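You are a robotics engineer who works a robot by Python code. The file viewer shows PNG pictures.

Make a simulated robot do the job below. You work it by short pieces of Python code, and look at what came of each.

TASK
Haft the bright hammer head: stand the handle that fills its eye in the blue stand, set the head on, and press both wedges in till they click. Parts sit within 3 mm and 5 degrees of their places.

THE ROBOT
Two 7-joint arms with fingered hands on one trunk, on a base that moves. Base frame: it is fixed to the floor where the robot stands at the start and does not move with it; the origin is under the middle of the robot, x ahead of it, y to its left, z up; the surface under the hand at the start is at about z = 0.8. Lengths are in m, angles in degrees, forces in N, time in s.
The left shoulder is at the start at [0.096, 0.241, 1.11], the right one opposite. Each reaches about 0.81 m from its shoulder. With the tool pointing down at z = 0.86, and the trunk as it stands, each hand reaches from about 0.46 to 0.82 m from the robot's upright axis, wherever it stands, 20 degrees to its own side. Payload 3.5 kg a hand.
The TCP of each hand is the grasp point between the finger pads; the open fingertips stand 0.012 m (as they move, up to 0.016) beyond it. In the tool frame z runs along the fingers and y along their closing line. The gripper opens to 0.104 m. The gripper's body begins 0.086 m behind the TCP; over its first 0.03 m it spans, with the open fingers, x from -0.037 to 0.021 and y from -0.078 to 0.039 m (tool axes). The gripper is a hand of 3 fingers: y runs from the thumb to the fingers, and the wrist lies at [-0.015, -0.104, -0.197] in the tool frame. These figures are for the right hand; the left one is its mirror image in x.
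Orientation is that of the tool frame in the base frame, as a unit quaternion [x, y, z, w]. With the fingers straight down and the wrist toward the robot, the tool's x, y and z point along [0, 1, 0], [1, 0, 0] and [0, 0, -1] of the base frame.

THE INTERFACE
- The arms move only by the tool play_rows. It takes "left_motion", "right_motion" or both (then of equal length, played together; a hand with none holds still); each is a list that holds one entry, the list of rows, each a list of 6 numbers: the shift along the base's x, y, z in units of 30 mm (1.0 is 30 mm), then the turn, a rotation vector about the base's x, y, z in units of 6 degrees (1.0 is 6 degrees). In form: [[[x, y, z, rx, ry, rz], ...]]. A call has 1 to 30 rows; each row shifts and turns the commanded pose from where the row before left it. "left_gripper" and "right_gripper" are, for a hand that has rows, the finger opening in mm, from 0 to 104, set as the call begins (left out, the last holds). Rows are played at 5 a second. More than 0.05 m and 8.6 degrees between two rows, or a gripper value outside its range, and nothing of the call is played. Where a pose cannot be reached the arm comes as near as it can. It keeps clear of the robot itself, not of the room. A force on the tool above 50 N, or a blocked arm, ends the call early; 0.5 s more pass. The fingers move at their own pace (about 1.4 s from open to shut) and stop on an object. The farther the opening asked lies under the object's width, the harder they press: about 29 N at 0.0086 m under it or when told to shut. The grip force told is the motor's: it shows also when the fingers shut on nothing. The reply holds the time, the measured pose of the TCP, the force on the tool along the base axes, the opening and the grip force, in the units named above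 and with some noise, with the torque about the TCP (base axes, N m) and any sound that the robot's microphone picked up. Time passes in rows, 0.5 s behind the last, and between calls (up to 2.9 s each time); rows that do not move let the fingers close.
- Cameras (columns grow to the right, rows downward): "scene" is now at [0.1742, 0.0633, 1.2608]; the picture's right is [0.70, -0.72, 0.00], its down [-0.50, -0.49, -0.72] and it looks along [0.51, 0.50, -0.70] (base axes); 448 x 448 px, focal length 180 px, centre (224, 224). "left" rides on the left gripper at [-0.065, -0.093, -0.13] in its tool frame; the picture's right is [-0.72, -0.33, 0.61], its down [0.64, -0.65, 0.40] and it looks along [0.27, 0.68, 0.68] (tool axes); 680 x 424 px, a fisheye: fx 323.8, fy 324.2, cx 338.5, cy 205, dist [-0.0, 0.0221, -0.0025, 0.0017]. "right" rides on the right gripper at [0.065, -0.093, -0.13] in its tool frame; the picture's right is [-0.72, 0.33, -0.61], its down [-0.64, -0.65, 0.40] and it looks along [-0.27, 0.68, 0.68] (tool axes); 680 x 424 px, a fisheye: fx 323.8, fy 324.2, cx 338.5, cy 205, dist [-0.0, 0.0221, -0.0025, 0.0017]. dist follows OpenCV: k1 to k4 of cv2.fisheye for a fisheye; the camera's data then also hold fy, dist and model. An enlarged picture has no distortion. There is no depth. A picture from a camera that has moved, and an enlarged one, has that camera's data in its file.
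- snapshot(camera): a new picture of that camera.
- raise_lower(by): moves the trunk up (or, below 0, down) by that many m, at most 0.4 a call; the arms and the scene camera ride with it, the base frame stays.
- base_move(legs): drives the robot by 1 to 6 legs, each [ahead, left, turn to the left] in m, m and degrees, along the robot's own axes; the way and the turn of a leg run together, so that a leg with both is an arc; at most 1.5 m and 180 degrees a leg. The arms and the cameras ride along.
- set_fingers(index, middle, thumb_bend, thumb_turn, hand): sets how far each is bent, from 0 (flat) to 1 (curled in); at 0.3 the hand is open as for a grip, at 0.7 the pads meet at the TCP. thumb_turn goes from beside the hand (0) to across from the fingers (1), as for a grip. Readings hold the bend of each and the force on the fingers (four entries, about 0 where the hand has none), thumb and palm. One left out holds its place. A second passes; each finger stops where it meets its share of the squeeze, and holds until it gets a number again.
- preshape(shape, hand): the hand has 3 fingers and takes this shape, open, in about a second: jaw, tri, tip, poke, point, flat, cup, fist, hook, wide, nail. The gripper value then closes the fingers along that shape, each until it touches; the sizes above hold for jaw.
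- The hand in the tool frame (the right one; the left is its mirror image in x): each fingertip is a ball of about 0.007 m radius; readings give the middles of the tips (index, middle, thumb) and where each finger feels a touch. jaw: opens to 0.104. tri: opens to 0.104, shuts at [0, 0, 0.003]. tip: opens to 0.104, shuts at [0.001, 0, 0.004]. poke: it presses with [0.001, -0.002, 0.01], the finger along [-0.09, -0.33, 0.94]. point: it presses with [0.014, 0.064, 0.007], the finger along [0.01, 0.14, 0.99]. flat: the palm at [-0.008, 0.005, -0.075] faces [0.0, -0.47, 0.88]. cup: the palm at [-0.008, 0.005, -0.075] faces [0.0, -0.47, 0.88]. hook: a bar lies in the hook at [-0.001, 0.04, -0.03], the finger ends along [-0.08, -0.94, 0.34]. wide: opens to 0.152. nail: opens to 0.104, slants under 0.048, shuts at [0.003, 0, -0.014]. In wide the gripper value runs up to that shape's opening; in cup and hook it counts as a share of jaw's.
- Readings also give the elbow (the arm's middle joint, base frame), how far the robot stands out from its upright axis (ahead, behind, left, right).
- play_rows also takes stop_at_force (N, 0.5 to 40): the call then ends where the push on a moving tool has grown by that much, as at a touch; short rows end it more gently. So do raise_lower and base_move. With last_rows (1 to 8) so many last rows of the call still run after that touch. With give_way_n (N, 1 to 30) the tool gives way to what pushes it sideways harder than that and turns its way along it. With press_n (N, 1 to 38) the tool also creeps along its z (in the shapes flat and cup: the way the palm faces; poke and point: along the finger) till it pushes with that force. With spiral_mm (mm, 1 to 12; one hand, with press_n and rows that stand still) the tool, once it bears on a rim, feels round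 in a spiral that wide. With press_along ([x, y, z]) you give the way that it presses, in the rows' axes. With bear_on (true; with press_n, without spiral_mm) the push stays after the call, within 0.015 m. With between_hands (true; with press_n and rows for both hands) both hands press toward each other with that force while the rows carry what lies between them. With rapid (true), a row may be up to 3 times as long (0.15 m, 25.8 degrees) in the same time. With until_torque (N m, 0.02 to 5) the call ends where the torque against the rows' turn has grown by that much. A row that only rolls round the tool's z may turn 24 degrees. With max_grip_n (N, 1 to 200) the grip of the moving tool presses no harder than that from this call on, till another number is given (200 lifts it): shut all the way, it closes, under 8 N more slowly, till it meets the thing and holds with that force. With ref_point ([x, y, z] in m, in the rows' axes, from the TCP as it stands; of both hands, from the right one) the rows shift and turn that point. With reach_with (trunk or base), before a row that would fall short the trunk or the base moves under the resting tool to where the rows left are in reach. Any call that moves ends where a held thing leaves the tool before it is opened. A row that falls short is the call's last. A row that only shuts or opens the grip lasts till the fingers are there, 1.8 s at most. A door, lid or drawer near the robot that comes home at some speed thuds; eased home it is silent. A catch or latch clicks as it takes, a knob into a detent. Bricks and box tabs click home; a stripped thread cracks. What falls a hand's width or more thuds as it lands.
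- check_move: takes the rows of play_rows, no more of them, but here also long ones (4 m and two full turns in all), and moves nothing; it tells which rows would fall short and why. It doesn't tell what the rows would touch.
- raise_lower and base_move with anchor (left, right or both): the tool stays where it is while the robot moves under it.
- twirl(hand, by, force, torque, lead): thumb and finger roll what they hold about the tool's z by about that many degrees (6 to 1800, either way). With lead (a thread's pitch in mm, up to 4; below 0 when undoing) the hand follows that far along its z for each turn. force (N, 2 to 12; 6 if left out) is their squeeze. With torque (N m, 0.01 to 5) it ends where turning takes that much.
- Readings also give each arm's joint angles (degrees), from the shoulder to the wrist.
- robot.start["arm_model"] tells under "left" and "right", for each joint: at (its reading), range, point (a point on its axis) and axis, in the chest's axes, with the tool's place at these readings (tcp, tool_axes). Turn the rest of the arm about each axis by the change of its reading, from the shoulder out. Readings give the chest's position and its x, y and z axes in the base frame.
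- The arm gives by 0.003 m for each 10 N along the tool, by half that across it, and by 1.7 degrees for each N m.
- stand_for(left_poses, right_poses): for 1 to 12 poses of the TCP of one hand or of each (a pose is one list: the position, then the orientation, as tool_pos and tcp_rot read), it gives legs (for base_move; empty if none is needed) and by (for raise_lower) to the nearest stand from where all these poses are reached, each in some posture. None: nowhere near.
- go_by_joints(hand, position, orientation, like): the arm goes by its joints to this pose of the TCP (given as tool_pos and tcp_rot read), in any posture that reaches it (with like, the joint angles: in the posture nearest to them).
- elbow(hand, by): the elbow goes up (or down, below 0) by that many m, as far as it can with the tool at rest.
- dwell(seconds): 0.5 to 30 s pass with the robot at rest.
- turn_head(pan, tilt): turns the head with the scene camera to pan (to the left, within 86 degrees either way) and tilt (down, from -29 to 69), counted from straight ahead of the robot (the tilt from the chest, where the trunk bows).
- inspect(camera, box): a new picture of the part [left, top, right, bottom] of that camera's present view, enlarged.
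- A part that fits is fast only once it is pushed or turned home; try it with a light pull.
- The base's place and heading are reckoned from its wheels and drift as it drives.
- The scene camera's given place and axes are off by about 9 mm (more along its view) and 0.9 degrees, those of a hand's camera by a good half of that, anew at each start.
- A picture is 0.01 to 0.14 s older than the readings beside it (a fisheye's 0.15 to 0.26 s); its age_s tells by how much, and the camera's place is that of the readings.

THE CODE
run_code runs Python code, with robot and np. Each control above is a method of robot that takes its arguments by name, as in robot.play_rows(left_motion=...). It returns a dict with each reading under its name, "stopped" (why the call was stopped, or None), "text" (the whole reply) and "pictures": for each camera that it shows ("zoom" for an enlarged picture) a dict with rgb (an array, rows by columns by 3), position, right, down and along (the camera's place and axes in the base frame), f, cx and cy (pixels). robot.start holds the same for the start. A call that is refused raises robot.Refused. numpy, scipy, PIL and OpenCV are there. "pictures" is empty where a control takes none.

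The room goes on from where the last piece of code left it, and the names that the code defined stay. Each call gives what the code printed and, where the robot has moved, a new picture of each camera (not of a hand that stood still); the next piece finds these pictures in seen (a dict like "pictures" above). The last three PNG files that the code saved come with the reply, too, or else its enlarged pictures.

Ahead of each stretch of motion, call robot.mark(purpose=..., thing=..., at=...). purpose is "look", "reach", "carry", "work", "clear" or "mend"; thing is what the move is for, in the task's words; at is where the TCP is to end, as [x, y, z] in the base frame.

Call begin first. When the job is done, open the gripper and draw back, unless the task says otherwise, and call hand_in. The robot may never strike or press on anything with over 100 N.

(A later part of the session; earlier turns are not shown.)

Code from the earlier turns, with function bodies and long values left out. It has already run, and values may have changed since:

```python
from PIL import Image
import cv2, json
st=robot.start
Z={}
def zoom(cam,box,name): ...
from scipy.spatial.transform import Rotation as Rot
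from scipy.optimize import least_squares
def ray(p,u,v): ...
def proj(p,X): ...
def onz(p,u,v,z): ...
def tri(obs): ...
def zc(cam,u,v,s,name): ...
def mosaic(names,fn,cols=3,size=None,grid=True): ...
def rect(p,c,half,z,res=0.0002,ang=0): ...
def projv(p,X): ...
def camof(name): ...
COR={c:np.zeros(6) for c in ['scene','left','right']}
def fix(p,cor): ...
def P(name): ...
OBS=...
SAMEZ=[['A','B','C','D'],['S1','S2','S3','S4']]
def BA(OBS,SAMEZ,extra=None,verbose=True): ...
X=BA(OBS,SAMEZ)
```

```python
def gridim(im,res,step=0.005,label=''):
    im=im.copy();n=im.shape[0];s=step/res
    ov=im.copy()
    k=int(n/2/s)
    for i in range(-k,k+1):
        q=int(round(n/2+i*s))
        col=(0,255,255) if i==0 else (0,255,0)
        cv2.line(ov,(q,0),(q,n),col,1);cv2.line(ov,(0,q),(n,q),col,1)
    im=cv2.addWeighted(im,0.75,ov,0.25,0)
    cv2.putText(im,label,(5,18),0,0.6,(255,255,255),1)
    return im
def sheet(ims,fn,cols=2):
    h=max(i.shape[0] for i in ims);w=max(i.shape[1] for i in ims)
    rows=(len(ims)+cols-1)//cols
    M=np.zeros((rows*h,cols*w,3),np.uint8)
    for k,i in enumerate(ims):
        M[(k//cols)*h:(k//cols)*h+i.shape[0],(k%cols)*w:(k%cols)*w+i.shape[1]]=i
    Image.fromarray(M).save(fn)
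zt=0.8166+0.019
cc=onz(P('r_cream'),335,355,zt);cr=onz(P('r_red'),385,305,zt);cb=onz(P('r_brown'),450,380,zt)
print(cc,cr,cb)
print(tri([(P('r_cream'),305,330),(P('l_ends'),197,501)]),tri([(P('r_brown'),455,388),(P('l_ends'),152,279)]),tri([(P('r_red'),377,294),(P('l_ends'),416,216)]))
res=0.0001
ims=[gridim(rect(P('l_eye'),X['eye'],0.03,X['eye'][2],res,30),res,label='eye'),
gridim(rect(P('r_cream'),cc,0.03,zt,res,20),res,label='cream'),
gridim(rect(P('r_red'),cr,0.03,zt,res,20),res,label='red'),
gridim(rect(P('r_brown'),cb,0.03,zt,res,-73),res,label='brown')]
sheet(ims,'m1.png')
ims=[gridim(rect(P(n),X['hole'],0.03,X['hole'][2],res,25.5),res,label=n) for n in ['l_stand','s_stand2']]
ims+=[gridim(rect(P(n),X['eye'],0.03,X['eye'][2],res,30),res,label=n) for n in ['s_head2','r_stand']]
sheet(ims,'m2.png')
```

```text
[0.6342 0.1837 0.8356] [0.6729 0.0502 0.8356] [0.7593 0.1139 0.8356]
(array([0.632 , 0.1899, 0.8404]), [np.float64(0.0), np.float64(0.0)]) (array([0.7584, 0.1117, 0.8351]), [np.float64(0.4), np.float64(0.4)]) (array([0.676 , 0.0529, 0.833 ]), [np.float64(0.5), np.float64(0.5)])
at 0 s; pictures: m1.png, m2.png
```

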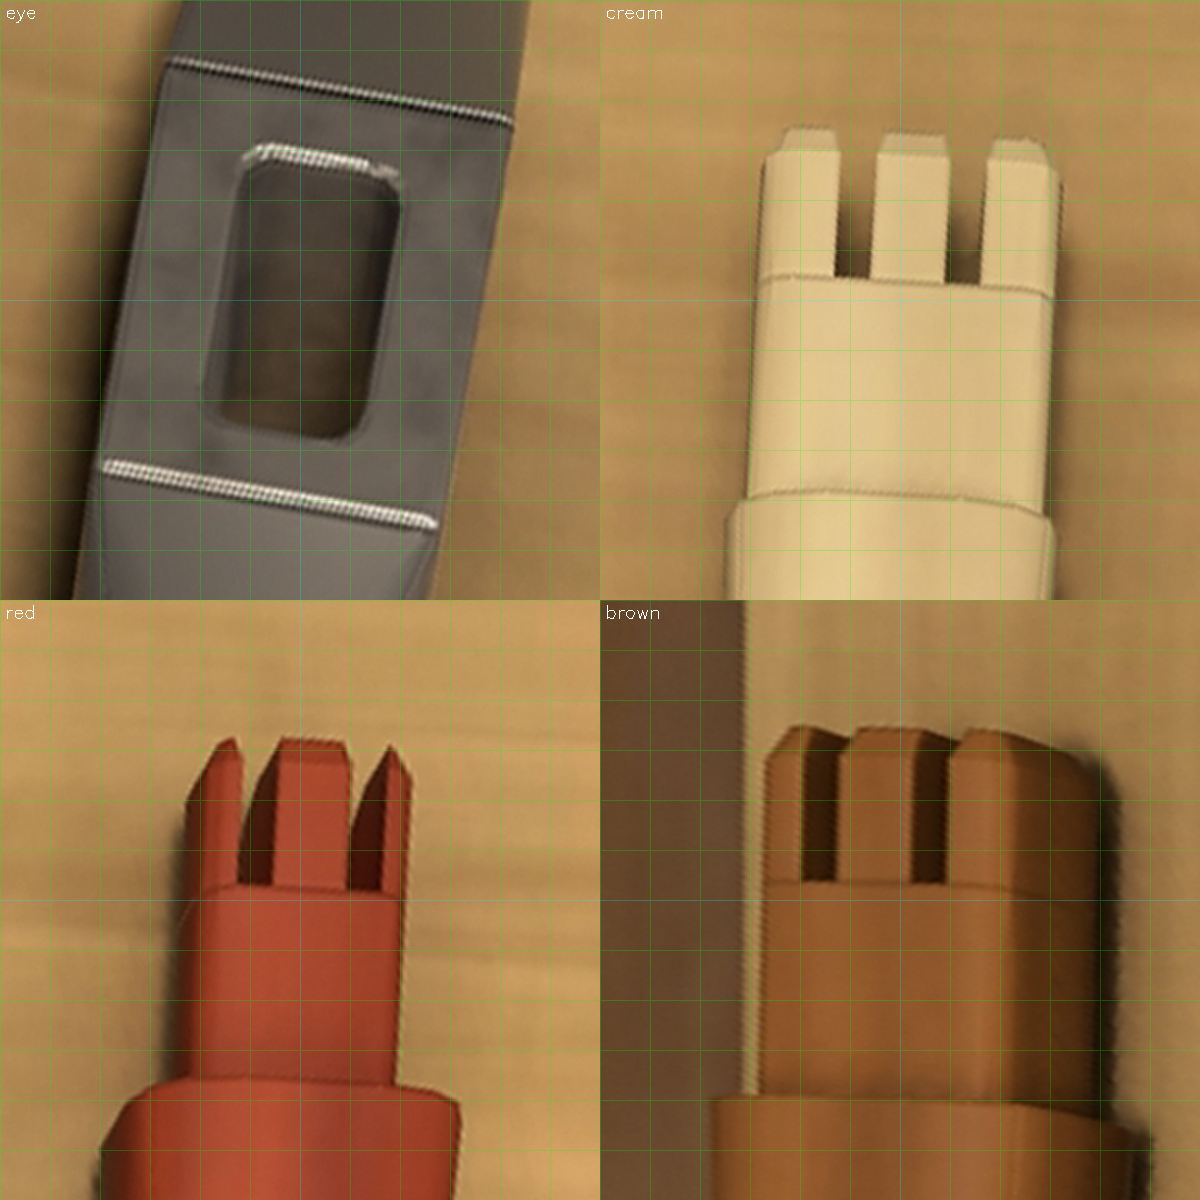

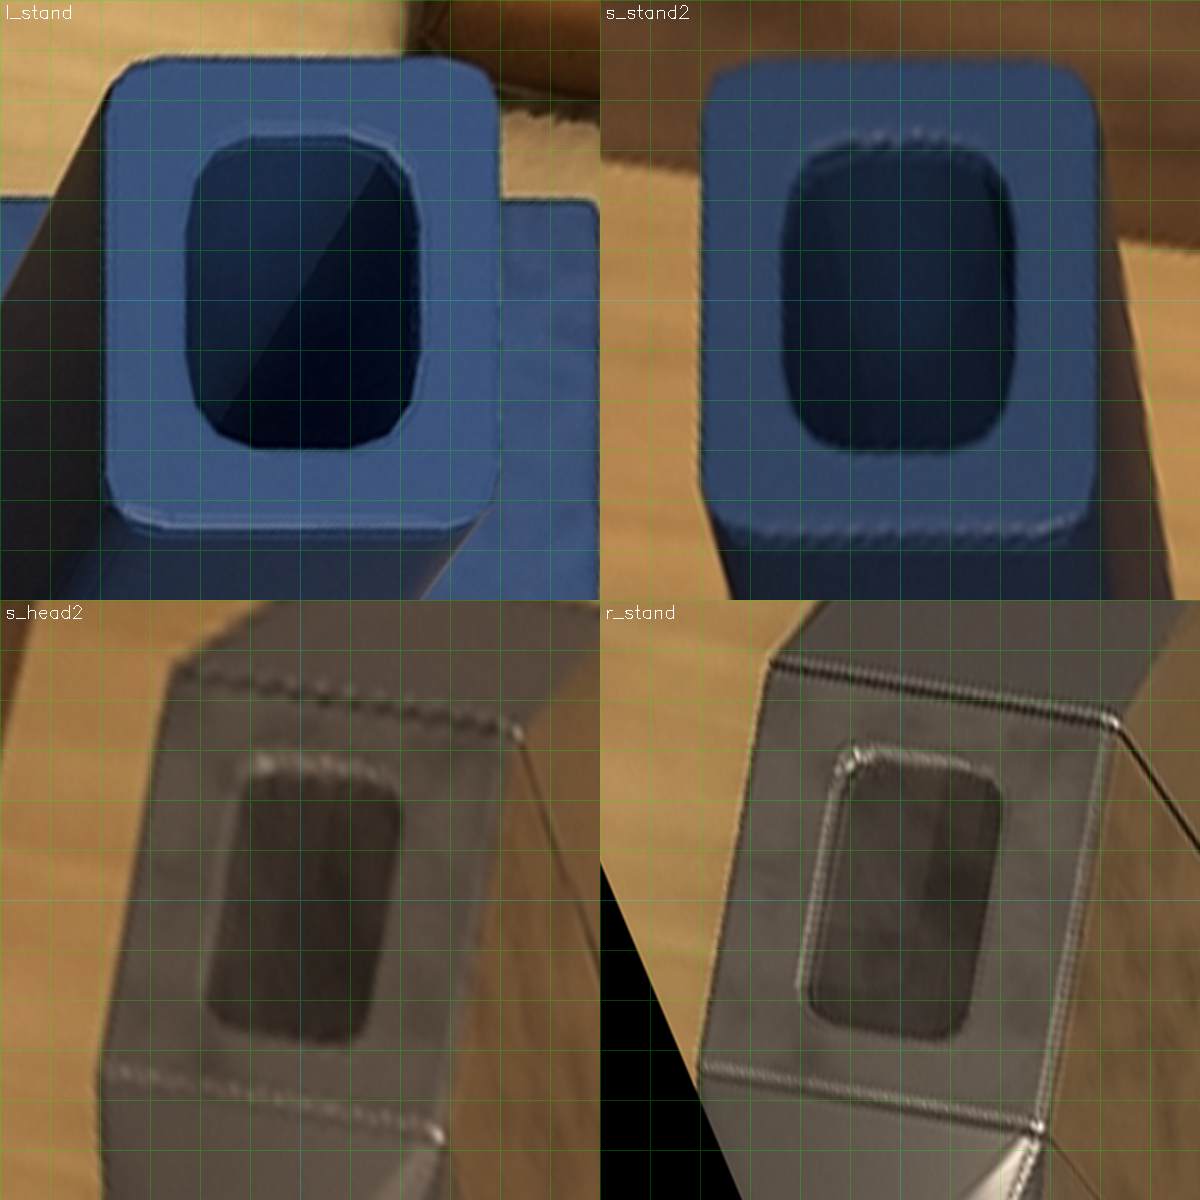

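```python
zoom('right',[110,70,270,230],'r_bh')
zoom('left',[385,15,515,145],'l_bh')
zoom('scene',[250,160,346,256],'s_bh')
res=0.0004
c=[0.73,0.22]
ims=[gridim(rect(P(n),c,0.17,0.8276,res,17),res,0.02,label=n) for n in ['r_bh','l_bh','s_bh']]
sheet(ims,'m1.png')
```

```text
r_bh {'position': array([0.3693, 0.1042, 1.3125]), 'right': array([ 0.3261, -0.7188,  0.6139]), 'down': array([-0.6533, -0.6407, -0.4034]), 'along': array([ 0.6833, -0.2695, -0.6785]), 'f': 982.0, 'cx': 891.3, 'cy': 557.5, 'age_s': 0.2, 'rgb': (680, 680, 3)}
l_bh {'position': array([0.2292, 0.4018, 1.2902]), 'right': array([-0.3256, -0.7198, -0.6131]), 'down': array([-0.6536,  0.6399, -0.4041]), 'along': array([ 0.6831,  0.2691, -0.6788]), 'f': 1223.5, 'cx': -173.1, 'cy': 910.6, 'age_s': 0.243, 'rgb': (680, 680, 3)}
s_bh {'position': array([0.1742, 0.0633, 1.2608]), 'right': array([ 0.6951, -0.7189,  0.    ]), 'down': array([-0.5016, -0.4851, -0.7163]), 'along': array([ 0.5149,  0.4979, -0.6978]), 'f': 841.1, 'cx': -121.3, 'cy': 298.7, 'age_s': 0.034, 'rgb': (448, 448, 3)}
at 0 s; pictures: l_bh.png, s_bh.png, m1.png
```

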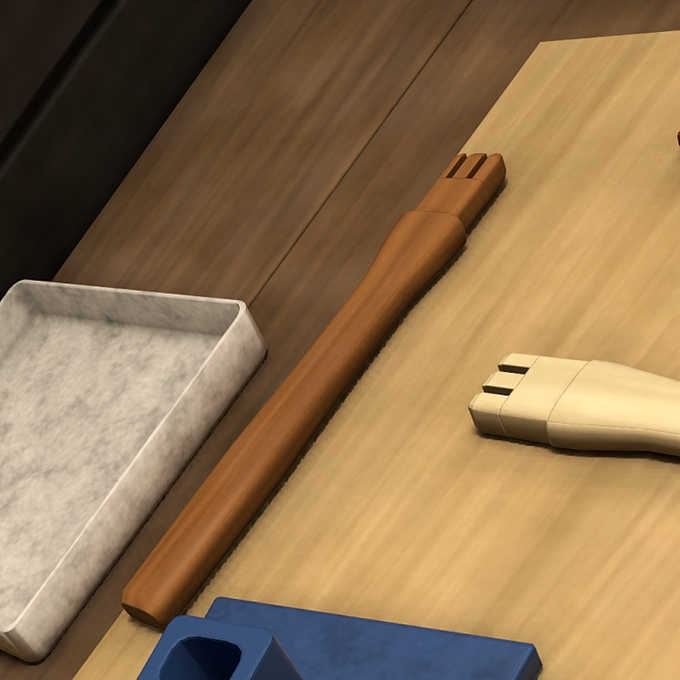

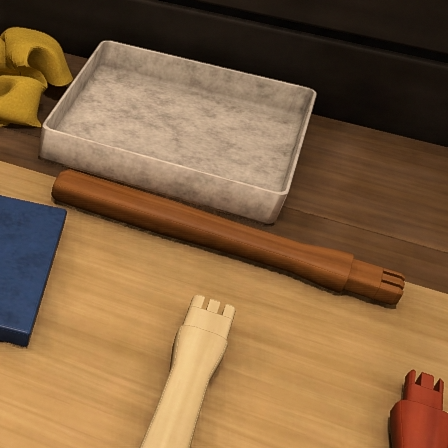

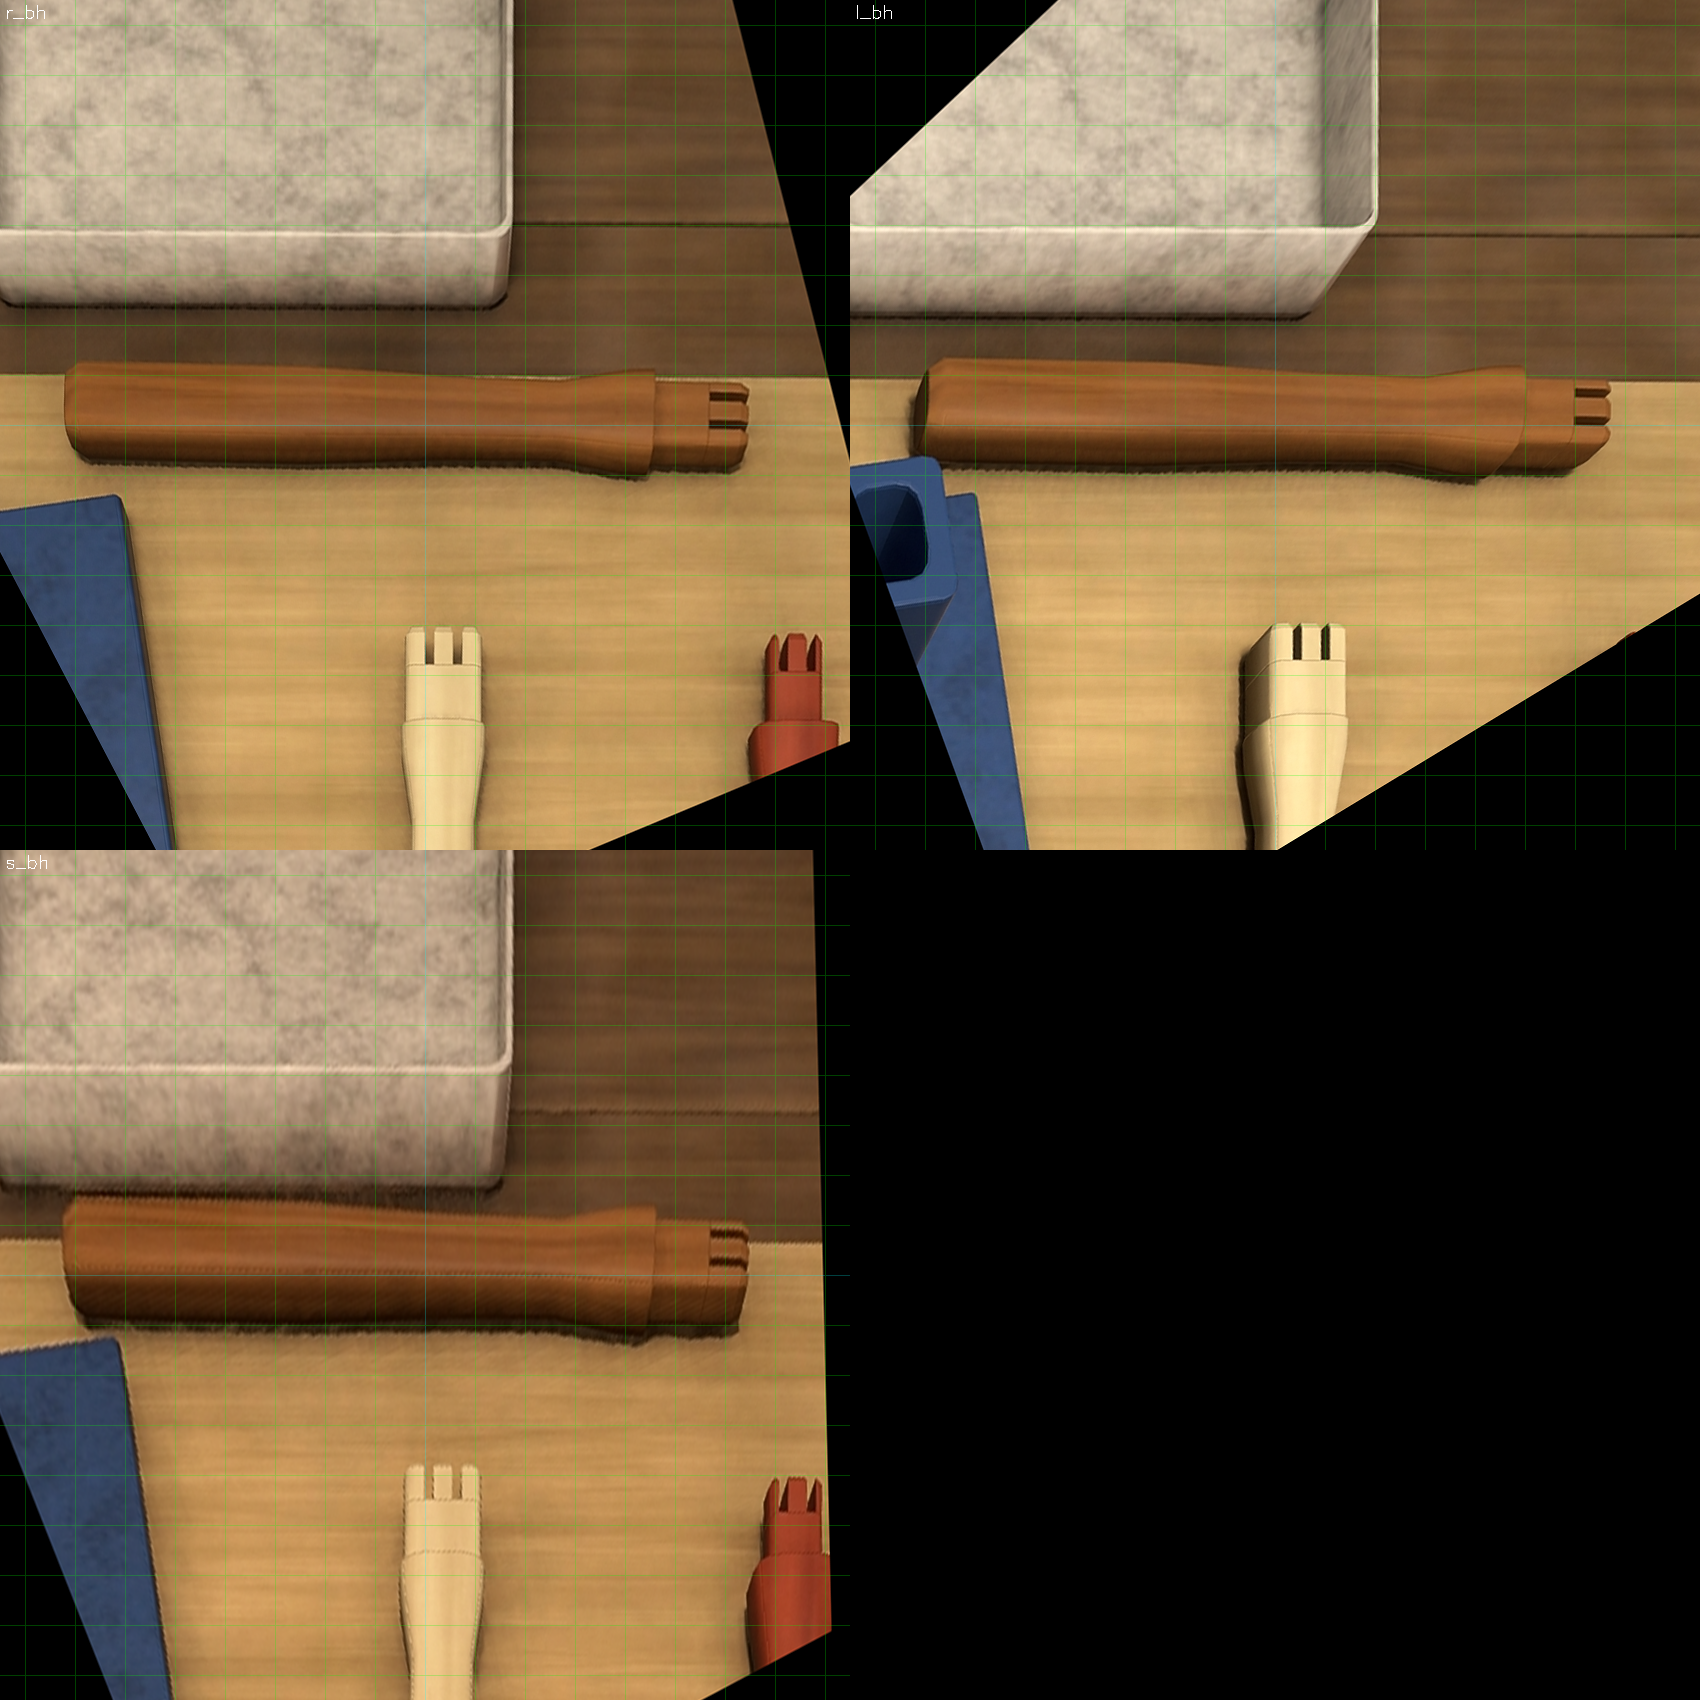

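```python
eb=np.array([np.cos(np.radians(16.8)),np.sin(np.radians(16.8)),0]); el=np.array([-eb[1],eb[0],0])
S0={c:fix(st['pictures'][c],COR[c]) for c in COR}
def lineB(obs):
    A=[];b=[]
    for c,u,v in obs:
        o,d=ray(S0[c],u,v);n=np.cross(d,el);n/=np.linalg.norm(n);A.append([n@eb,n[2]]);b.append(n@o)
        print(c,o@eb,o[2],np.degrees(np.arctan2(d[2],d@eb)))
    return np.linalg.lstsq(np.array(A),np.array(b),rcond=None)[0]
print('shelf front lower edge (depth along bench, z)',lineB([('scene',113,19),('scene',440,12),('right',594,163),('right',490,10),('left',52,180),('left',140,2)]))
print('handle depth',np.array([.73,.22,0])@eb,'stand',X['hole']@eb)
# wedges
zc('left',424,260,60,'l_w');zc('scene',196,208,40,'s_w')
Image.fromarray(Z['l_w']['rgb']).save('m1.png')
Image.fromarray(cv2.resize(Z['s_w']['rgb'],None,fx=2,fy=2,interpolation=cv2.INTER_CUBIC)).save('m2.png')
res=0.0002
ims=[gridim(rect(P(n),X['eye']-0.015*eb,0.08,0.8363,res,20.5),res,0.01,label=n) for n in ['l_head','s_head2']]
sheet(ims,'m3.png')
```

```text
scene 0.17793938553741961 1.2533293302705832 6.20247575218227
scene 0.17793938553741961 1.2533293302705832 4.94195149536268
right 0.38368729634522697 1.3194768729386317 0.6082128057222109
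right 0.38368729634522697 1.3194768729386317 -0.5988213793929263
left 0.33716427835742796 1.2869785836256062 3.8312898062025966
left 0.33716427835742796 1.2869785836256062 5.7427202155670525
shelf front lower edge (depth along bench, z) [0.7681 1.3178]
handle depth 0.7624302285261928 stand 0.6471137007711186
at 0 s; pictures: m1.png, m2.png, m3.png
```

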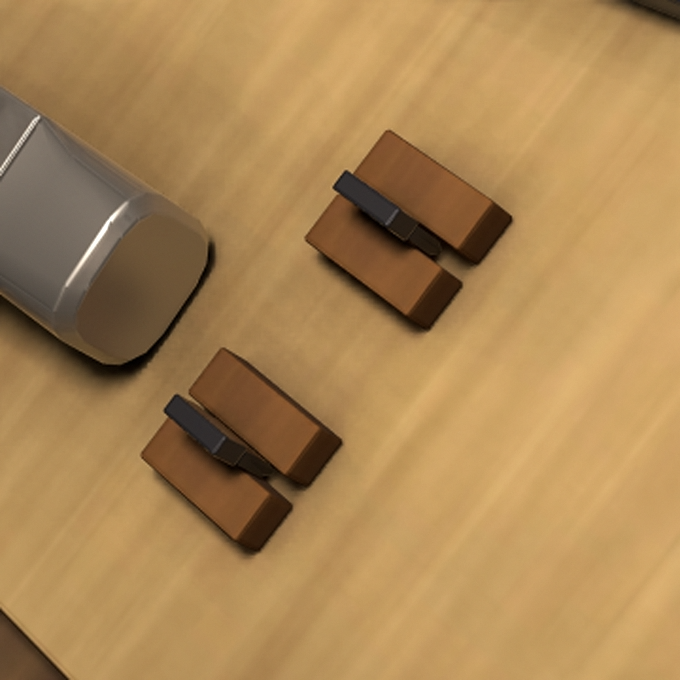

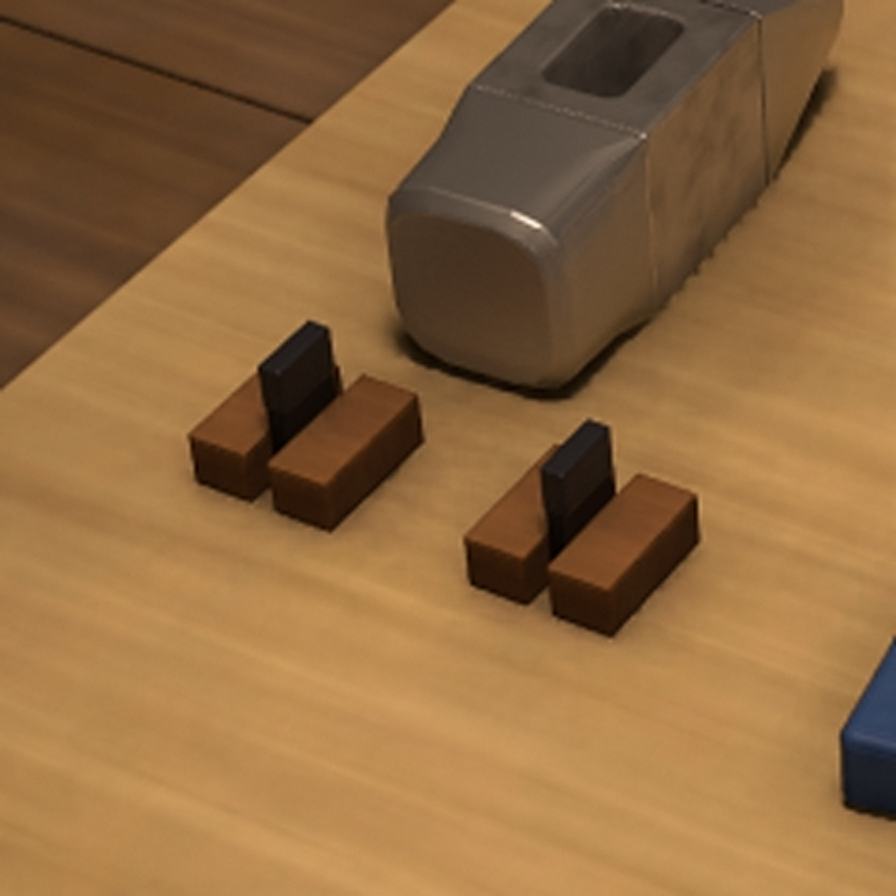

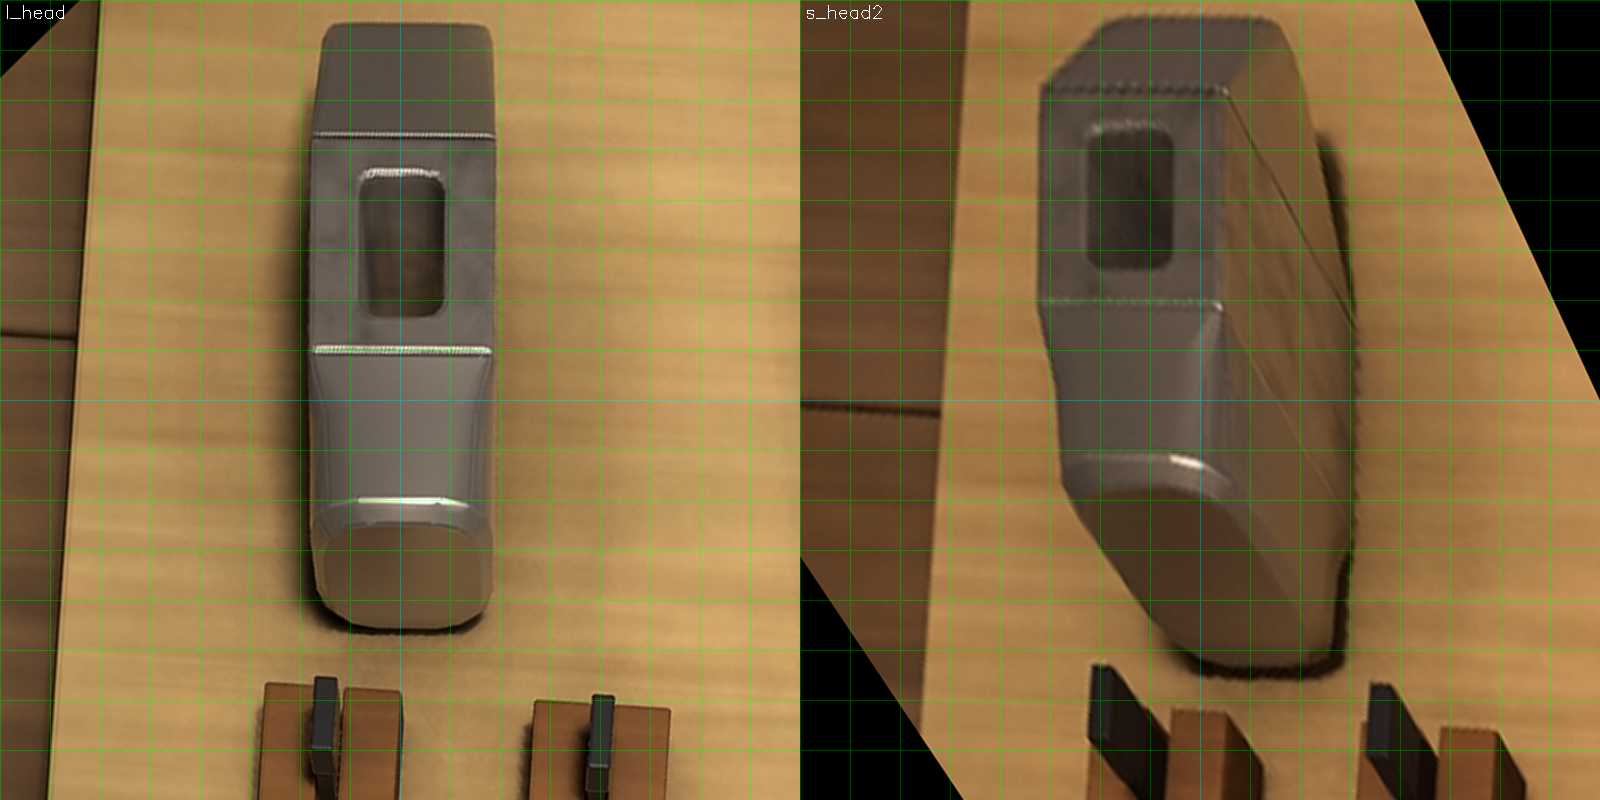

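```python
from scipy.spatial.transform import Slerp
from scipy.interpolate import CubicSpline, PchipInterpolator
def u(a): a=np.radians(a);return np.array([np.cos(a),np.sin(a),0.])
UP=np.array([0,0,1.])
def Ryz(y,z): return Rot.from_matrix(np.stack([np.cross(y,z),y,z],1))
def Rdown(a): return Ryz(u(a),-UP)
def Rtilt(a,t):  # tool y at heading a, fingers swung t deg from down toward the right of it
    t=np.radians(t);return Ryz(u(a),-UP*np.cos(t)+u(a-90)*np.sin(t))
LAST=st
def pose(r=None,h='left'):
    r=r or LAST;return np.array(r[h+'_tool_pos']),Rot.from_quat(r[h+'_tcp_rot'])
def rows_from(ps,Rs):
    rows=[]
    for i in range(1,len(ps)):
        rows.append([float(a) for a in list((ps[i]-ps[i-1])/0.03)+list(np.degrees((Rs[i]*Rs[i-1].inv()).as_rotvec())/6)])
    return rows
def path(wps,n,ease=True):
    ps=np.array([w[0] for w in wps],float);Rs=Rot.concatenate([w[1] for w in wps])
    d=[max(np.linalg.norm(ps[i+1]-ps[i])/0.03,np.degrees((Rs[i+1]*Rs[i].inv()).magnitude())/6,1e-6) for i in range(len(ps)-1)]
    s=np.concatenate([[0],np.cumsum(d)]);s/=s[-1]
    t=np.linspace(0,1,n+1)
    if ease: t=0.5*t+0.5*(3*t**2-2*t**3)
    t=np.clip(t,0,1)
    pp=PchipInterpolator(s,ps)(t);rr=Slerp(s,Rs)(t)
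    return pp,[rr[i] for i in range(n+1)]
def mkrows(wps,n,ease=True):
    r=rows_from(*path(wps,n,ease));a=np.array(r)
    print('rows',n,'max step mm',round(30*np.linalg.norm(a[:,:3],axis=1).max(),1),'deg',round(6*np.linalg.norm(a[:,3:],axis=1).max(),1))
    return r
hc=np.array([0.73,0.22,0])+0.0024*u(17)   # on the brown handle's axis
butt=hc+(425-68)*0.0004*u(106)
G1=butt-0.125*u(106);G1[2]=0.833
print(butt,G1)
H=X['hole']
p0,R0=pose()
wps=[(p0,R0),(G1+0.1*UP,Rdown(16)),(G1,Rdown(16)),(G1+0.08*UP,Rdown(16)),(np.array([.66,.29,1.03]),Rtilt(20,45)),(H+0.15*UP,Rtilt(25.5,90)),(H+0.045*UP,Rtilt(25.5,90))]
rows=[]
for a,b in zip(wps[:-1],wps[1:]): rows+=rows_from(*path([a,b],4,False))
print(robot.check_move(left_motion=[rows])['text'])
E=X['eye']
print(robot.stand_for(left_poses=[list(p)+list(R.as_quat()) for p,R in [(E-0.015*UP,Rdown(-69.5)),(np.array([H[0],H[1],1.14]),Rdown(-64.5)),(np.array([H[0],H[1],1.14]),Rdown(25.5)),(np.array([.47,.5,.835]),Rdown(-72))]]))
```

```text
[0.6929 0.358  0.    ] [0.7274 0.2378 0.833 ]
left hand would fall short: row 4, 5, 6, 7, 8, 9, 10, 11, 12, 13, 20, 21, 22, 23, 24 (row 4: joint 1, 2 at its end (1 is at the shoulder); short by 0.029 m and 1.0 degrees; another posture of the arm reaches the last pose; with reach_with the robot looks for a place from which the rows are in reach)
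left fingertips at the last pose, as now bent (base frame): [[0.621, 0.385, 0.964], [0.622, 0.384, 0.947], [0.515, 0.335, 0.958]]
{'stopped': None, 'text': 'legs: [[0.15, 0.075, 0.0]]\nby: 0.0', 'legs': [[0.15, 0.075, 0.0]], 'by': 0.0, 'pictures': {}}
at 0 s; pictures: scene
```

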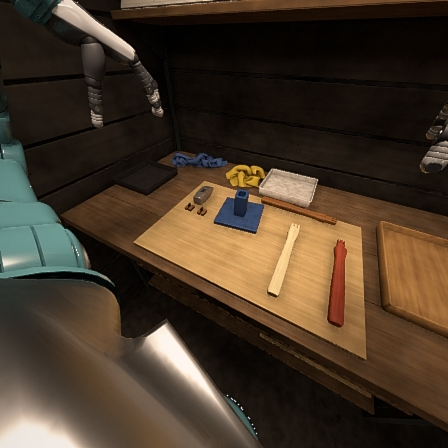

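```python
AM=st['arm_model']
def fk(q,h='left',chest=None):
    m=AM[h];R=np.eye(3);t=np.zeros(3);pts=[];axs=[]
    for i in range(7):
        a=np.array(m['axis'][i]);a=a/np.linalg.norm(a);p=np.array(m['point'][i])
        pts.append(R@p+t);axs.append(R@a)
        th=np.radians(q[i]-m['at'][i]);K=np.array([[0,-a[2],a[1]],[a[2],0,-a[0]],[-a[1],a[0],0]])
        Ri=np.eye(3)+np.sin(th)*K+(1-np.cos(th))*K@K
        t=t+R@(p-Ri@p);R=R@Ri
    cp,cR=chest if chest is not None else (np.array(LAST['chest position']),np.array(LAST['chest axes']).T)
    return cp+cR@(R@np.array(m['tcp'])+t),cR@R@np.array(m['tool_axes']).T,cp+np.array(pts)@cR.T,np.array(axs)@cR.T
def ik(p,R,q0,h='left',chest=None,it=60,reg=0.0):
    rg=np.array(AM[h]['range']);q=np.array(q0,float);Rm=R.as_matrix()
    for k in range(it):
        t,M,pts,ax=fk(q,h,chest)
        e=np.concatenate([p-t,0.3*Rot.from_matrix(Rm@M.T).as_rotvec()])
        if np.linalg.norm(e)<2e-4: break
        J=np.concatenate([np.cross(ax,t-pts).T,0.3*ax.T])
        free=np.ones(7)
        for _ in range(3):
            Jf=J*free;dq=np.degrees(Jf.T@np.linalg.solve(Jf@Jf.T+1e-4*np.eye(6),e))
            bad=((q<=rg[:,0]+1e-6)&(dq<0))|((q>=rg[:,1]-1e-6)&(dq>0))
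            if not bad.any(): break
            free[bad]=0
        dq*=min(1,15/np.abs(dq).max());q=np.clip(q+dq,rg[:,0],rg[:,1])
    return q,np.linalg.norm(e),pts
rng=np.random.default_rng(0)
def sols(p,R,h='left',chest=None,n=25,top=3):
    rg=np.array(AM[h]['range']);out=[]
    for k in range(n):
        q,e,pts=ik(p,R,rng.uniform(rg[:,0],rg[:,1])*0.7,h,chest)
        if e<1e-3: out.append((np.minimum(q-rg[:,0],rg[:,1]-q).min(),q,pts))
    out.sort(key=lambda o:-o[0])
    return out[:top]
print(fk(st['left_joint angles'])[2])
T={'G1':(G1,Rdown(16)),'stand_hi':(H+0.15*UP,Rtilt(25.5,90)),'stand_lo':(H+0.045*UP,Rtilt(25.5,90)),'head':(E-0.015*UP,Rdown(-69.5)),'headtop':(np.array([H[0],H[1],1.14]),Rdown(-64.5)),'wtop':(np.array([H[0],H[1],1.14]),Rdown(25.5)),'wedge':(np.array([.47,.5,.835]),Rdown(-72))}
for k,(p,R) in T.items():
    print(k)
    for m,q,pts in sols(p,R,top=4): print('   ',round(m),q.round(),'elbow',pts[3].round(2),'wrist',pts[5].round(2))
```

```text
[[0.0957 0.1726 1.1108]
 [0.0957 0.2396 1.1108]
 [0.0922 0.3297 1.1036]
 [0.0968 0.5426 1.1124]
 [0.1385 0.5412 1.1962]
 [0.2181 0.4806 1.3568]
 [0.2511 0.4806 1.3128]]
G1
    45 [  99.   26. -102.   59.   61.  -56.   62.] elbow [0.38 0.35 1.09] wrist [0.62 0.22 1.03]
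    45 [  99.   26. -102.   59.   62.  -55.   63.] elbow [0.38 0.35 1.09] wrist [0.62 0.22 1.03]
    44 [ 78.  22. -55.  59.  31. -71.  46.] elbow [0.37 0.33 1.01] wrist [0.62 0.22 1.03]
    37 [ 70.  14. -31.  59.  14. -76.  34.] elbow [0.36 0.3  0.97] wrist [0.62 0.22 1.03]
stand_hi
    37 [ 51.  92. -52. 107.  44.  17. 132.] elbow [0.12 0.54 1.11] wrist [0.39 0.5  1.05]
    37 [  29.   29.   31.  107.  -98.   64. -129.] elbow [0.19 0.4  0.87] wrist [0.39 0.5  1.05]
    37 [ 23.  38.  25. 107.  88. -53.  53.] elbow [0.16 0.43 0.89] wrist [0.39 0.5  1.05]
    37 [ 32.  24.  34. 107.  78. -69.  50.] elbow [0.21 0.38 0.87] wrist [0.39 0.5  1.05]
stand_lo
    46 [ 11.  40.  18.  98. 108. -39.  27.] elbow [0.12 0.44 0.88] wrist [0.39 0.5  0.94]
    46 [ 19.  79. -29.  98.  41.  24. 122.] elbow [0.13 0.53 1.04] wrist [0.39 0.5  0.94]
    46 [ 16.  31.  24.  98.  97. -49.  30.] elbow [0.14 0.4  0.86] wrist [0.39 0.5  0.94]
    46 [ 19.  25.  29.  98.  91. -56.  31.] elbow [0.15 0.38 0.85] wrist [0.39 0.5  0.94]
head
headtop
    15 [-51. 130.  91.  54. -57.  96. 129.] elbow [0.29 0.45 1.21] wrist [0.54 0.46 1.34]
    15 [148.   6. 132.  54.  64.  99.  77.] elbow [0.32 0.29 1.31] wrist [0.53 0.46 1.34]
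    13 [-32. 134.  49.  54. -30.  86. 119.] elbow [0.27 0.44 1.26] wrist [0.54 0.46 1.34]
    10 [ 116.   48.  -60.   54.  105. -105.  -47.] elbow [0.31 0.45 1.18] wrist [0.54 0.46 1.34]
wtop
    22 [-36. 125.  76.  92.  82. -91.  58.] elbow [0.25 0.47 1.23] wrist [0.47 0.33 1.34]
    22 [-34. 125.  72.  92.  83. -89.  58.] elbow [0.24 0.47 1.24] wrist [0.47 0.33 1.34]
    18 [ -22.  129.   55.   92.  -89.   81. -121.] elbow [0.23 0.46 1.27] wrist [0.47 0.33 1.34]
    18 [-21. 129.  53.  92.  91. -80.  59.] elbow [0.22 0.46 1.28] wrist [0.47 0.33 1.34]
wedge
    38 [ 83.  77. -81.  67. -52.  77.  90.] elbow [0.19 0.53 1.08] wrist [0.45 0.6  1.03]
    36 [ 75.  76. -69.  67. -56.  79.  91.] elbow [0.19 0.53 1.07] wrist [0.45 0.6  1.03]
    33 [ 92.  77. -93.  67. 131. -75. -92.] elbow [0.19 0.53 1.09] wrist [0.45 0.6  1.03]
    32 [ 60.  74. -49.  67. -63.  83.  93.] elbow [0.18 0.52 1.06] wrist [0.45 0.6  1.03]
at 0 s; pictures: none, as the robot has not moved
```

```python
pre=G1+0.10*UP
qa=np.array(st['left_joint angles'])
for like in ([78,30,-55,65,35,-80,40],[70,40,-50,65,40,-80,40],[99,26,-102,59,61,-56,62]):
    qb,e,pts=ik(pre,Rdown(16),like)
    print(qb.round(),e,pts[3].round(2))
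    for s in np.linspace(0,1,9):
        t,M,pts,_=fk(qa+(qb-qa)*s);print('   tcp',t.round(2),'z',M[:,2].round(2),'elb',pts[3].round(2),'wr',pts[5].round(2))
for tl in (-20,-30):
  for k,(p,R) in {'head':(E-0.015*UP,Rtilt(-69.5,tl)),'headtop':(np.array([H[0],H[1],1.14]),Rtilt(-64.5,tl))}.items():
    print(k,tl,R.as_matrix()[:,2])
    for m,q,pts in sols(p,R,top=5,n=30): print('   ',round(m),q.round(),'elbow',pts[3].round(2),'wrist',pts[5].round(2))
```

```text
[ 87.  22. -52.  62.  35. -82.  43.] 5.963301166432019e-06 [0.38 0.33 1.05]
   tcp [0.32 0.47 1.16] z [-0.  0. -1.] elb [0.1  0.54 1.11] wr [0.22 0.48 1.36]
   tcp [0.35 0.51 1.12] z [ 0.03 -0.22 -0.98] elb [0.1  0.54 1.07] wr [0.24 0.54 1.31]
   tcp [0.39 0.53 1.06] z [ 0.05 -0.4  -0.92] elb [0.11 0.53 1.03] wr [0.28 0.59 1.24]
   tcp [0.44 0.52 0.99] z [ 0.03 -0.53 -0.85] elb [0.14 0.51 0.99] wr [0.34 0.6  1.17]
   tcp [0.51 0.48 0.94] z [-0.01 -0.59 -0.81] elb [0.19 0.49 0.97] wr [0.41 0.57 1.12]
   tcp [0.57 0.42 0.9 ] z [-0.08 -0.57 -0.81] elb [0.24 0.46 0.96] wr [0.49 0.51 1.09]
   tcp [0.63 0.35 0.88] z [-0.13 -0.47 -0.87] elb [0.3  0.42 0.97] wr [0.56 0.42 1.08]
   tcp [0.68 0.29 0.89] z [-0.12 -0.27 -0.95] elb [0.34 0.38 1.01] wr [0.6  0.32 1.1 ]
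   tcp [0.73 0.24 0.93] z [ 0. -0. -1.] elb [0.38 0.33 1.05] wr [0.62 0.22 1.13]
[ 87.  22. -52.  62.  35. -82.  42.] 3.7754720496428457e-06 [0.38 0.33 1.05]
   tcp [0.32 0.47 1.16] z [-0.  0. -1.] elb [0.1  0.54 1.11] wr [0.22 0.48 1.36]
   tcp [0.35 0.51 1.12] z [ 0.03 -0.22 -0.98] elb [0.1  0.54 1.07] wr [0.24 0.54 1.31]
   tcp [0.39 0.53 1.06] z [ 0.05 -0.4  -0.92] elb [0.11 0.53 1.03] wr [0.28 0.59 1.24]
   tcp [0.44 0.52 0.99] z [ 0.04 -0.52 -0.85] elb [0.14 0.51 0.99] wr [0.34 0.6  1.17]
   tcp [0.51 0.49 0.93] z [-0.01 -0.59 -0.81] elb [0.19 0.49 0.97] wr [0.41 0.57 1.12]
   tcp [0.57 0.42 0.9 ] z [-0.08 -0.57 -0.82] elb [0.24 0.46 0.96] wr [0.49 0.51 1.09]
   tcp [0.63 0.35 0.88] z [-0.13 -0.47 -0.87] elb [0.3  0.42 0.97] wr [0.56 0.42 1.08]
   tcp [0.68 0.29 0.89] z [-0.12 -0.27 -0.95] elb [0.34 0.38 1.  ] wr [0.6  0.32 1.1 ]
   tcp [0.73 0.24 0.93] z [ 0. -0. -1.] elb [0.38 0.33 1.05] wr [0.62 0.22 1.13]
[109.  27. -99.  62.  67. -65.  57.] 8.197750851791922e-06 [0.38 0.35 1.14]
   tcp [0.32 0.47 1.16] z [-0.  0. -1.] elb [0.1  0.54 1.11] wr [0.22 0.48 1.36]
   tcp [0.36 0.49 1.11] z [-0.01 -0.27 -0.96] elb [0.1  0.54 1.07] wr [0.26 0.54 1.3 ]
   tcp [0.41 0.48 1.05] z [-0.02 -0.49 -0.87] elb [0.12 0.53 1.03] wr [0.31 0.57 1.23]
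   tcp [0.48 0.45 1.  ] z [-0.07 -0.64 -0.77] elb [0.16 0.51 1.  ] wr [0.39 0.56 1.16]
   tcp [0.54 0.38 0.95] z [-0.14 -0.69 -0.71] elb [0.22 0.49 0.99] wr [0.47 0.51 1.12]
   tcp [0.59 0.3  0.92] z [-0.21 -0.65 -0.73] elb [0.27 0.46 1.  ] wr [0.53 0.43 1.09]
   tcp [0.63 0.24 0.9 ] z [-0.24 -0.52 -0.82] elb [0.32 0.42 1.03] wr [0.58 0.34 1.09]
   tcp [0.68 0.22 0.9 ] z [-0.17 -0.3  -0.94] elb [0.36 0.39 1.08] wr [0.61 0.27 1.1 ]
   tcp [0.73 0.24 0.93] z [ 0. -0. -1.] elb [0.38 0.35 1.14] wr [0.62 0.22 1.13]
head -20 [ 0.3204  0.1198 -0.9397]
    44 [ 56.  70. -37.  62. -69.  71.  82.] elbow [0.19 0.52 1.04] wrist [0.46 0.62 1.03]
    42 [ 53.  68. -31.  62. -73.  73.  83.] elbow [0.2  0.51 1.03] wrist [0.46 0.62 1.03]
    42 [ 52.  68. -30.  62. -73.  73.  83.] elbow [0.2  0.51 1.03] wrist [0.46 0.62 1.03]
    40 [ 50.  66. -25.  62. 103. -75. -96.] elbow [0.2  0.51 1.02] wrist [0.46 0.62 1.03]
    38 [ 48.  65. -21.  62. -79.  77.  84.] elbow [0.2  0.51 1.02] wrist [0.46 0.62 1.03]
headtop -20 [ 0.3087  0.1472 -0.9397]
    34 [128.  63. -83.  81. 110. -81. -47.] elbow [0.24 0.49 1.18] wrist [0.47 0.43 1.33]
    33 [125.  62. -79.  81. 109. -82. -47.] elbow [0.25 0.49 1.18] wrist [0.47 0.43 1.33]
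    29 [-36. 118.  74.  81. 120. -74. -51.] elbow [0.23 0.49 1.21] wrist [0.47 0.43 1.33]
    28 [-29. 119.  62.  81. 125. -70. -53.] elbow [0.22 0.49 1.23] wrist [0.47 0.43 1.33]
    26 [-40. 118.  79.  81. -62.  76. 130.] elbow [0.23 0.49 1.21] wrist [0.47 0.43 1.33]
head -30 [ 0.4683  0.1751 -0.866 ]
    66 [ 71.  81. -71.  73. -49.  49.  71.] elbow [0.16 0.53 1.08] wrist [0.43 0.6  1.02]
    63 [ 54.  80. -50.  73. -55.  52.  74.] elbow [0.16 0.53 1.07] wrist [0.43 0.6  1.02]
    63 [ 52.  79. -48.  73. -56.  52.  74.] elbow [0.16 0.53 1.07] wrist [0.43 0.6  1.02]
    53 [  32.   70.  -13.   73.  107.  -62. -100.] elbow [0.16 0.52 1.02] wrist [0.43 0.6  1.02]
    52 [ 32.  70. -13.  73. -73.  63.  80.] elbow [0.16 0.52 1.02] wrist [0.43 0.6  1.02]
headtop -30 [ 0.4513  0.2153 -0.866 ]
    41 [127.  68. -81.  92. 104. -74. -46.] elbow [0.22 0.51 1.17] wrist [0.44 0.42 1.32]
    38 [132.  68. -88.  92. 106. -72. -47.] elbow [0.22 0.51 1.18] wrist [0.44 0.42 1.32]
    38 [132.  68. -89.  92. 106. -72. -47.] elbow [0.22 0.51 1.18] wrist [0.44 0.42 1.32]
    28 [-12. 119.  41.  92. 126. -56. -55.] elbow [0.18 0.49 1.25] wrist [0.44 0.42 1.32]
    25 [ -8. 122.  33.  92. 132. -53. -59.] elbow [0.18 0.49 1.27] wrist [0.44 0.42 1.32]
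at 0 s; pictures: none, as the robot has not moved
```

```python
for off in ([0,0,0.17],[-0.03,0.02,0.19],[-0.05,0.03,0.21]):
    pre=G1+np.array(off)
    for like in ([78,30,-55,65,35,-80,40],[100,30,-80,65,55,-80,50]):
        qb,e,pts=ik(pre,Rdown(16),like)
        tr=np.array([fk(qa+(qb-qa)*s)[0] for s in np.linspace(0,1,41)])
        dd=np.linalg.norm(tr[:,:2]-H[:2],axis=1)
        print(off,qb.round(),round(e,4),'minz',tr[:,2].min().round(3),'z near stand',tr[dd<0.11,2].min().round(3),'wrist',pts[5].round(2))
```

```text
[0, 0, 0.17] [ 95.  21. -51.  58.  38. -88.  39.] 0.0001 minz 0.924 z near stand 0.924 wrist [0.62 0.22 1.2 ]
[0, 0, 0.17] [106.  26. -76.  58.  57. -79.  48.] 0.0002 minz 0.939 z near stand 0.939 wrist [0.62 0.22 1.2 ]
[-0.03, 0.02, 0.19] [ 94.  27. -49.  70.  40. -94.  41.] 0.0001 minz 0.954 z near stand 0.954 wrist [0.59 0.24 1.22]
[-0.03, 0.02, 0.19] [107.  33. -75.  70.  59. -84.  50.] 0.0 minz 0.973 z near stand 0.973 wrist [0.59 0.24 1.22]
[-0.05, 0.03, 0.21] [ 94.  30. -48.  75.  42. -98.  42.] 0.0 minz 0.975 z near stand 0.975 wrist [0.57 0.25 1.24]
[-0.05, 0.03, 0.21] [108.  37. -74.  75.  60. -87.  51.] 0.0 minz 0.995 z near stand 0.995 wrist [0.57 0.25 1.24]
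at 0 s; pictures: none, as the robot has not moved
```

```python
for mid in ([0.37,0.45,1.03],[0.42,0.42,1.02],[0.45,0.38,1.05],[0.35,0.42,1.0]):
    wps=[(p0,R0),(np.array(mid),Rdown(4)),(np.array([0.6,0.31,1.0]),Rdown(12)),(G1+0.09*UP,Rdown(16)),(G1,Rdown(16))]
    rows=rows_from(*path(wps,30,False))
    print(mid,robot.check_move(left_motion=[rows])['text'].split('\n')[0])
```

```text
[0.37, 0.45, 1.03] left hand would fall short: row 24, 25, 26, 28, 29, 30 (row 24: joint 1, 2 at its end (1 is at the shoulder); short by 0.011 m and 0.0 degrees; another posture of the arm reaches the last pose; with reach_with the robot looks for a place from which the rows are in reach)
[0.42, 0.42, 1.02] left hand would fall short: row 24, 25, 26, 28, 29, 30 (row 24: joint 1, 2 at its end (1 is at the shoulder); short by 0.016 m and 0.0 degrees; another posture of the arm reaches the last pose; with reach_with the robot looks for a place from which the rows are in reach)
[0.45, 0.38, 1.05] left hand would fall short: row 24, 25, 27, 29 (row 24: joint 1, 2 at its end (1 is at the shoulder); short by 0.019 m and 1.0 degrees; another posture of the arm reaches the last pose; with reach_with the robot looks for a place from which the rows are in reach)
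[0.35, 0.42, 1.0] left hand would fall short: row 24, 25, 26, 28, 29, 30 (row 24: joint 1, 2 at its end (1 is at the shoulder); short by 0.005 m and 0.0 degrees; another posture of the arm reaches the last pose; with reach_with the robot looks for a place from which the rows are in reach)
at 0 s; pictures: scene
```

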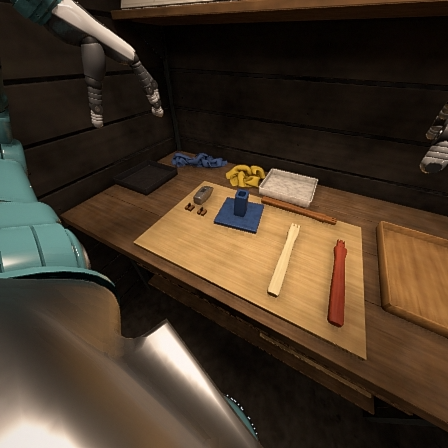

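```python
def show(r,h='left'):
    global LAST
    LAST=r
    keys=['stopped','time_s']+[h+'_'+k for k in ['tool_pos','tcp_rot','contact_force','ft_torque','finger_gap','grasp_force','finger forces','fingertips','joint angles','elbow']]+['chest position']
    for k in keys: print(k,r.get(k))
    known=set(r.keys())
    for line in r['text'].split('\n'):
        if line.split(':')[0] not in known or line.startswith('sound'): print('>>',line)
    return r
pre=G1+np.array([-0.05,0.03,0.21])
robot.mark(purpose='reach',thing='brown handle',at=[float(a) for a in G1])
r=show(robot.go_by_joints(hand='left',position=[float(a) for a in pre],orientation=[float(a) for a in Rdown(16).as_quat()],like=[108,37,-74,75,60,-87,51]))
```

```text
stopped None
time_s 4.7
left_tool_pos [0.6784, 0.2681, 1.0428]
left_tcp_rot [0.604, 0.797, -0.001, 0.001]
left_contact_force [-0.4, -0.9, 0.3]
left_ft_torque [0.02, 0.0, -0.01]
left_finger_gap 0.1037
left_grasp_force 0.0
left_finger forces [0.0, 0.0, 0.1, 0.0, 0.0, 0.0]
left_fingertips [[-0.0063, 0.058, 0.0033], [0.0109, 0.0585, 0.0031], [-0.0001, -0.0586, 0.0019]]
left_joint angles [108.8, 36.7, -74.8, 75.4, 60.7, -86.9, 50.8]
left_elbow [0.352, 0.4, 1.1481]
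chest position [0.0772, -0.0002, 1.1147]
at 5 s; pictures: scene, left
```

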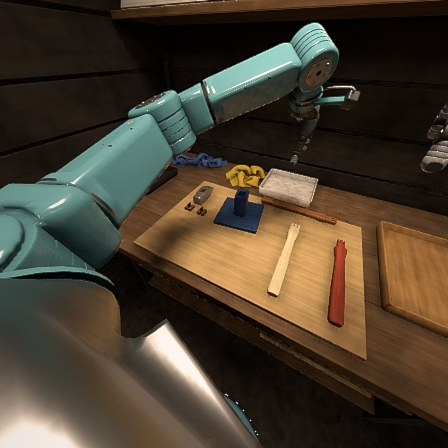

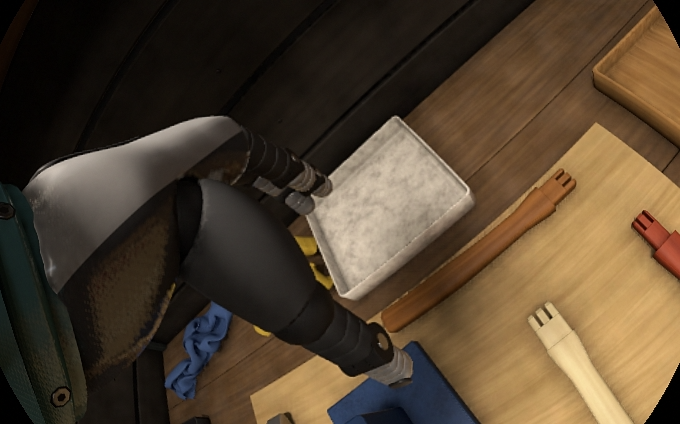

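```python
for nm,(a,b,s) in {'l1C':(596,123,60),'l1B':(251,394,60),'l1S3':(414,345,60),'l1S2':(335,394,60),'l1br':(560,182,60),'l1cr':(545,318,60)}.items(): zc('left',a,b,s,nm)
mosaic(['l1C','l1B','l1S3','l1S2'],'m1.png',2)
mosaic(['l1br','l1cr','r_brown','r_cream'],'m2.png',2)
for k,n in [('C','l1C'),('B','l1B'),('S3','l1S3'),('S2','l1S2')]: print(k,proj(P(n),X[k]))
```

```text
C [311.9351 374.4   ]
B [368.8489 358.3092]
S3 [323.1472 308.4741]
S2 [290.5413 548.8068]
at 5 s; pictures: m1.png, m2.png
```

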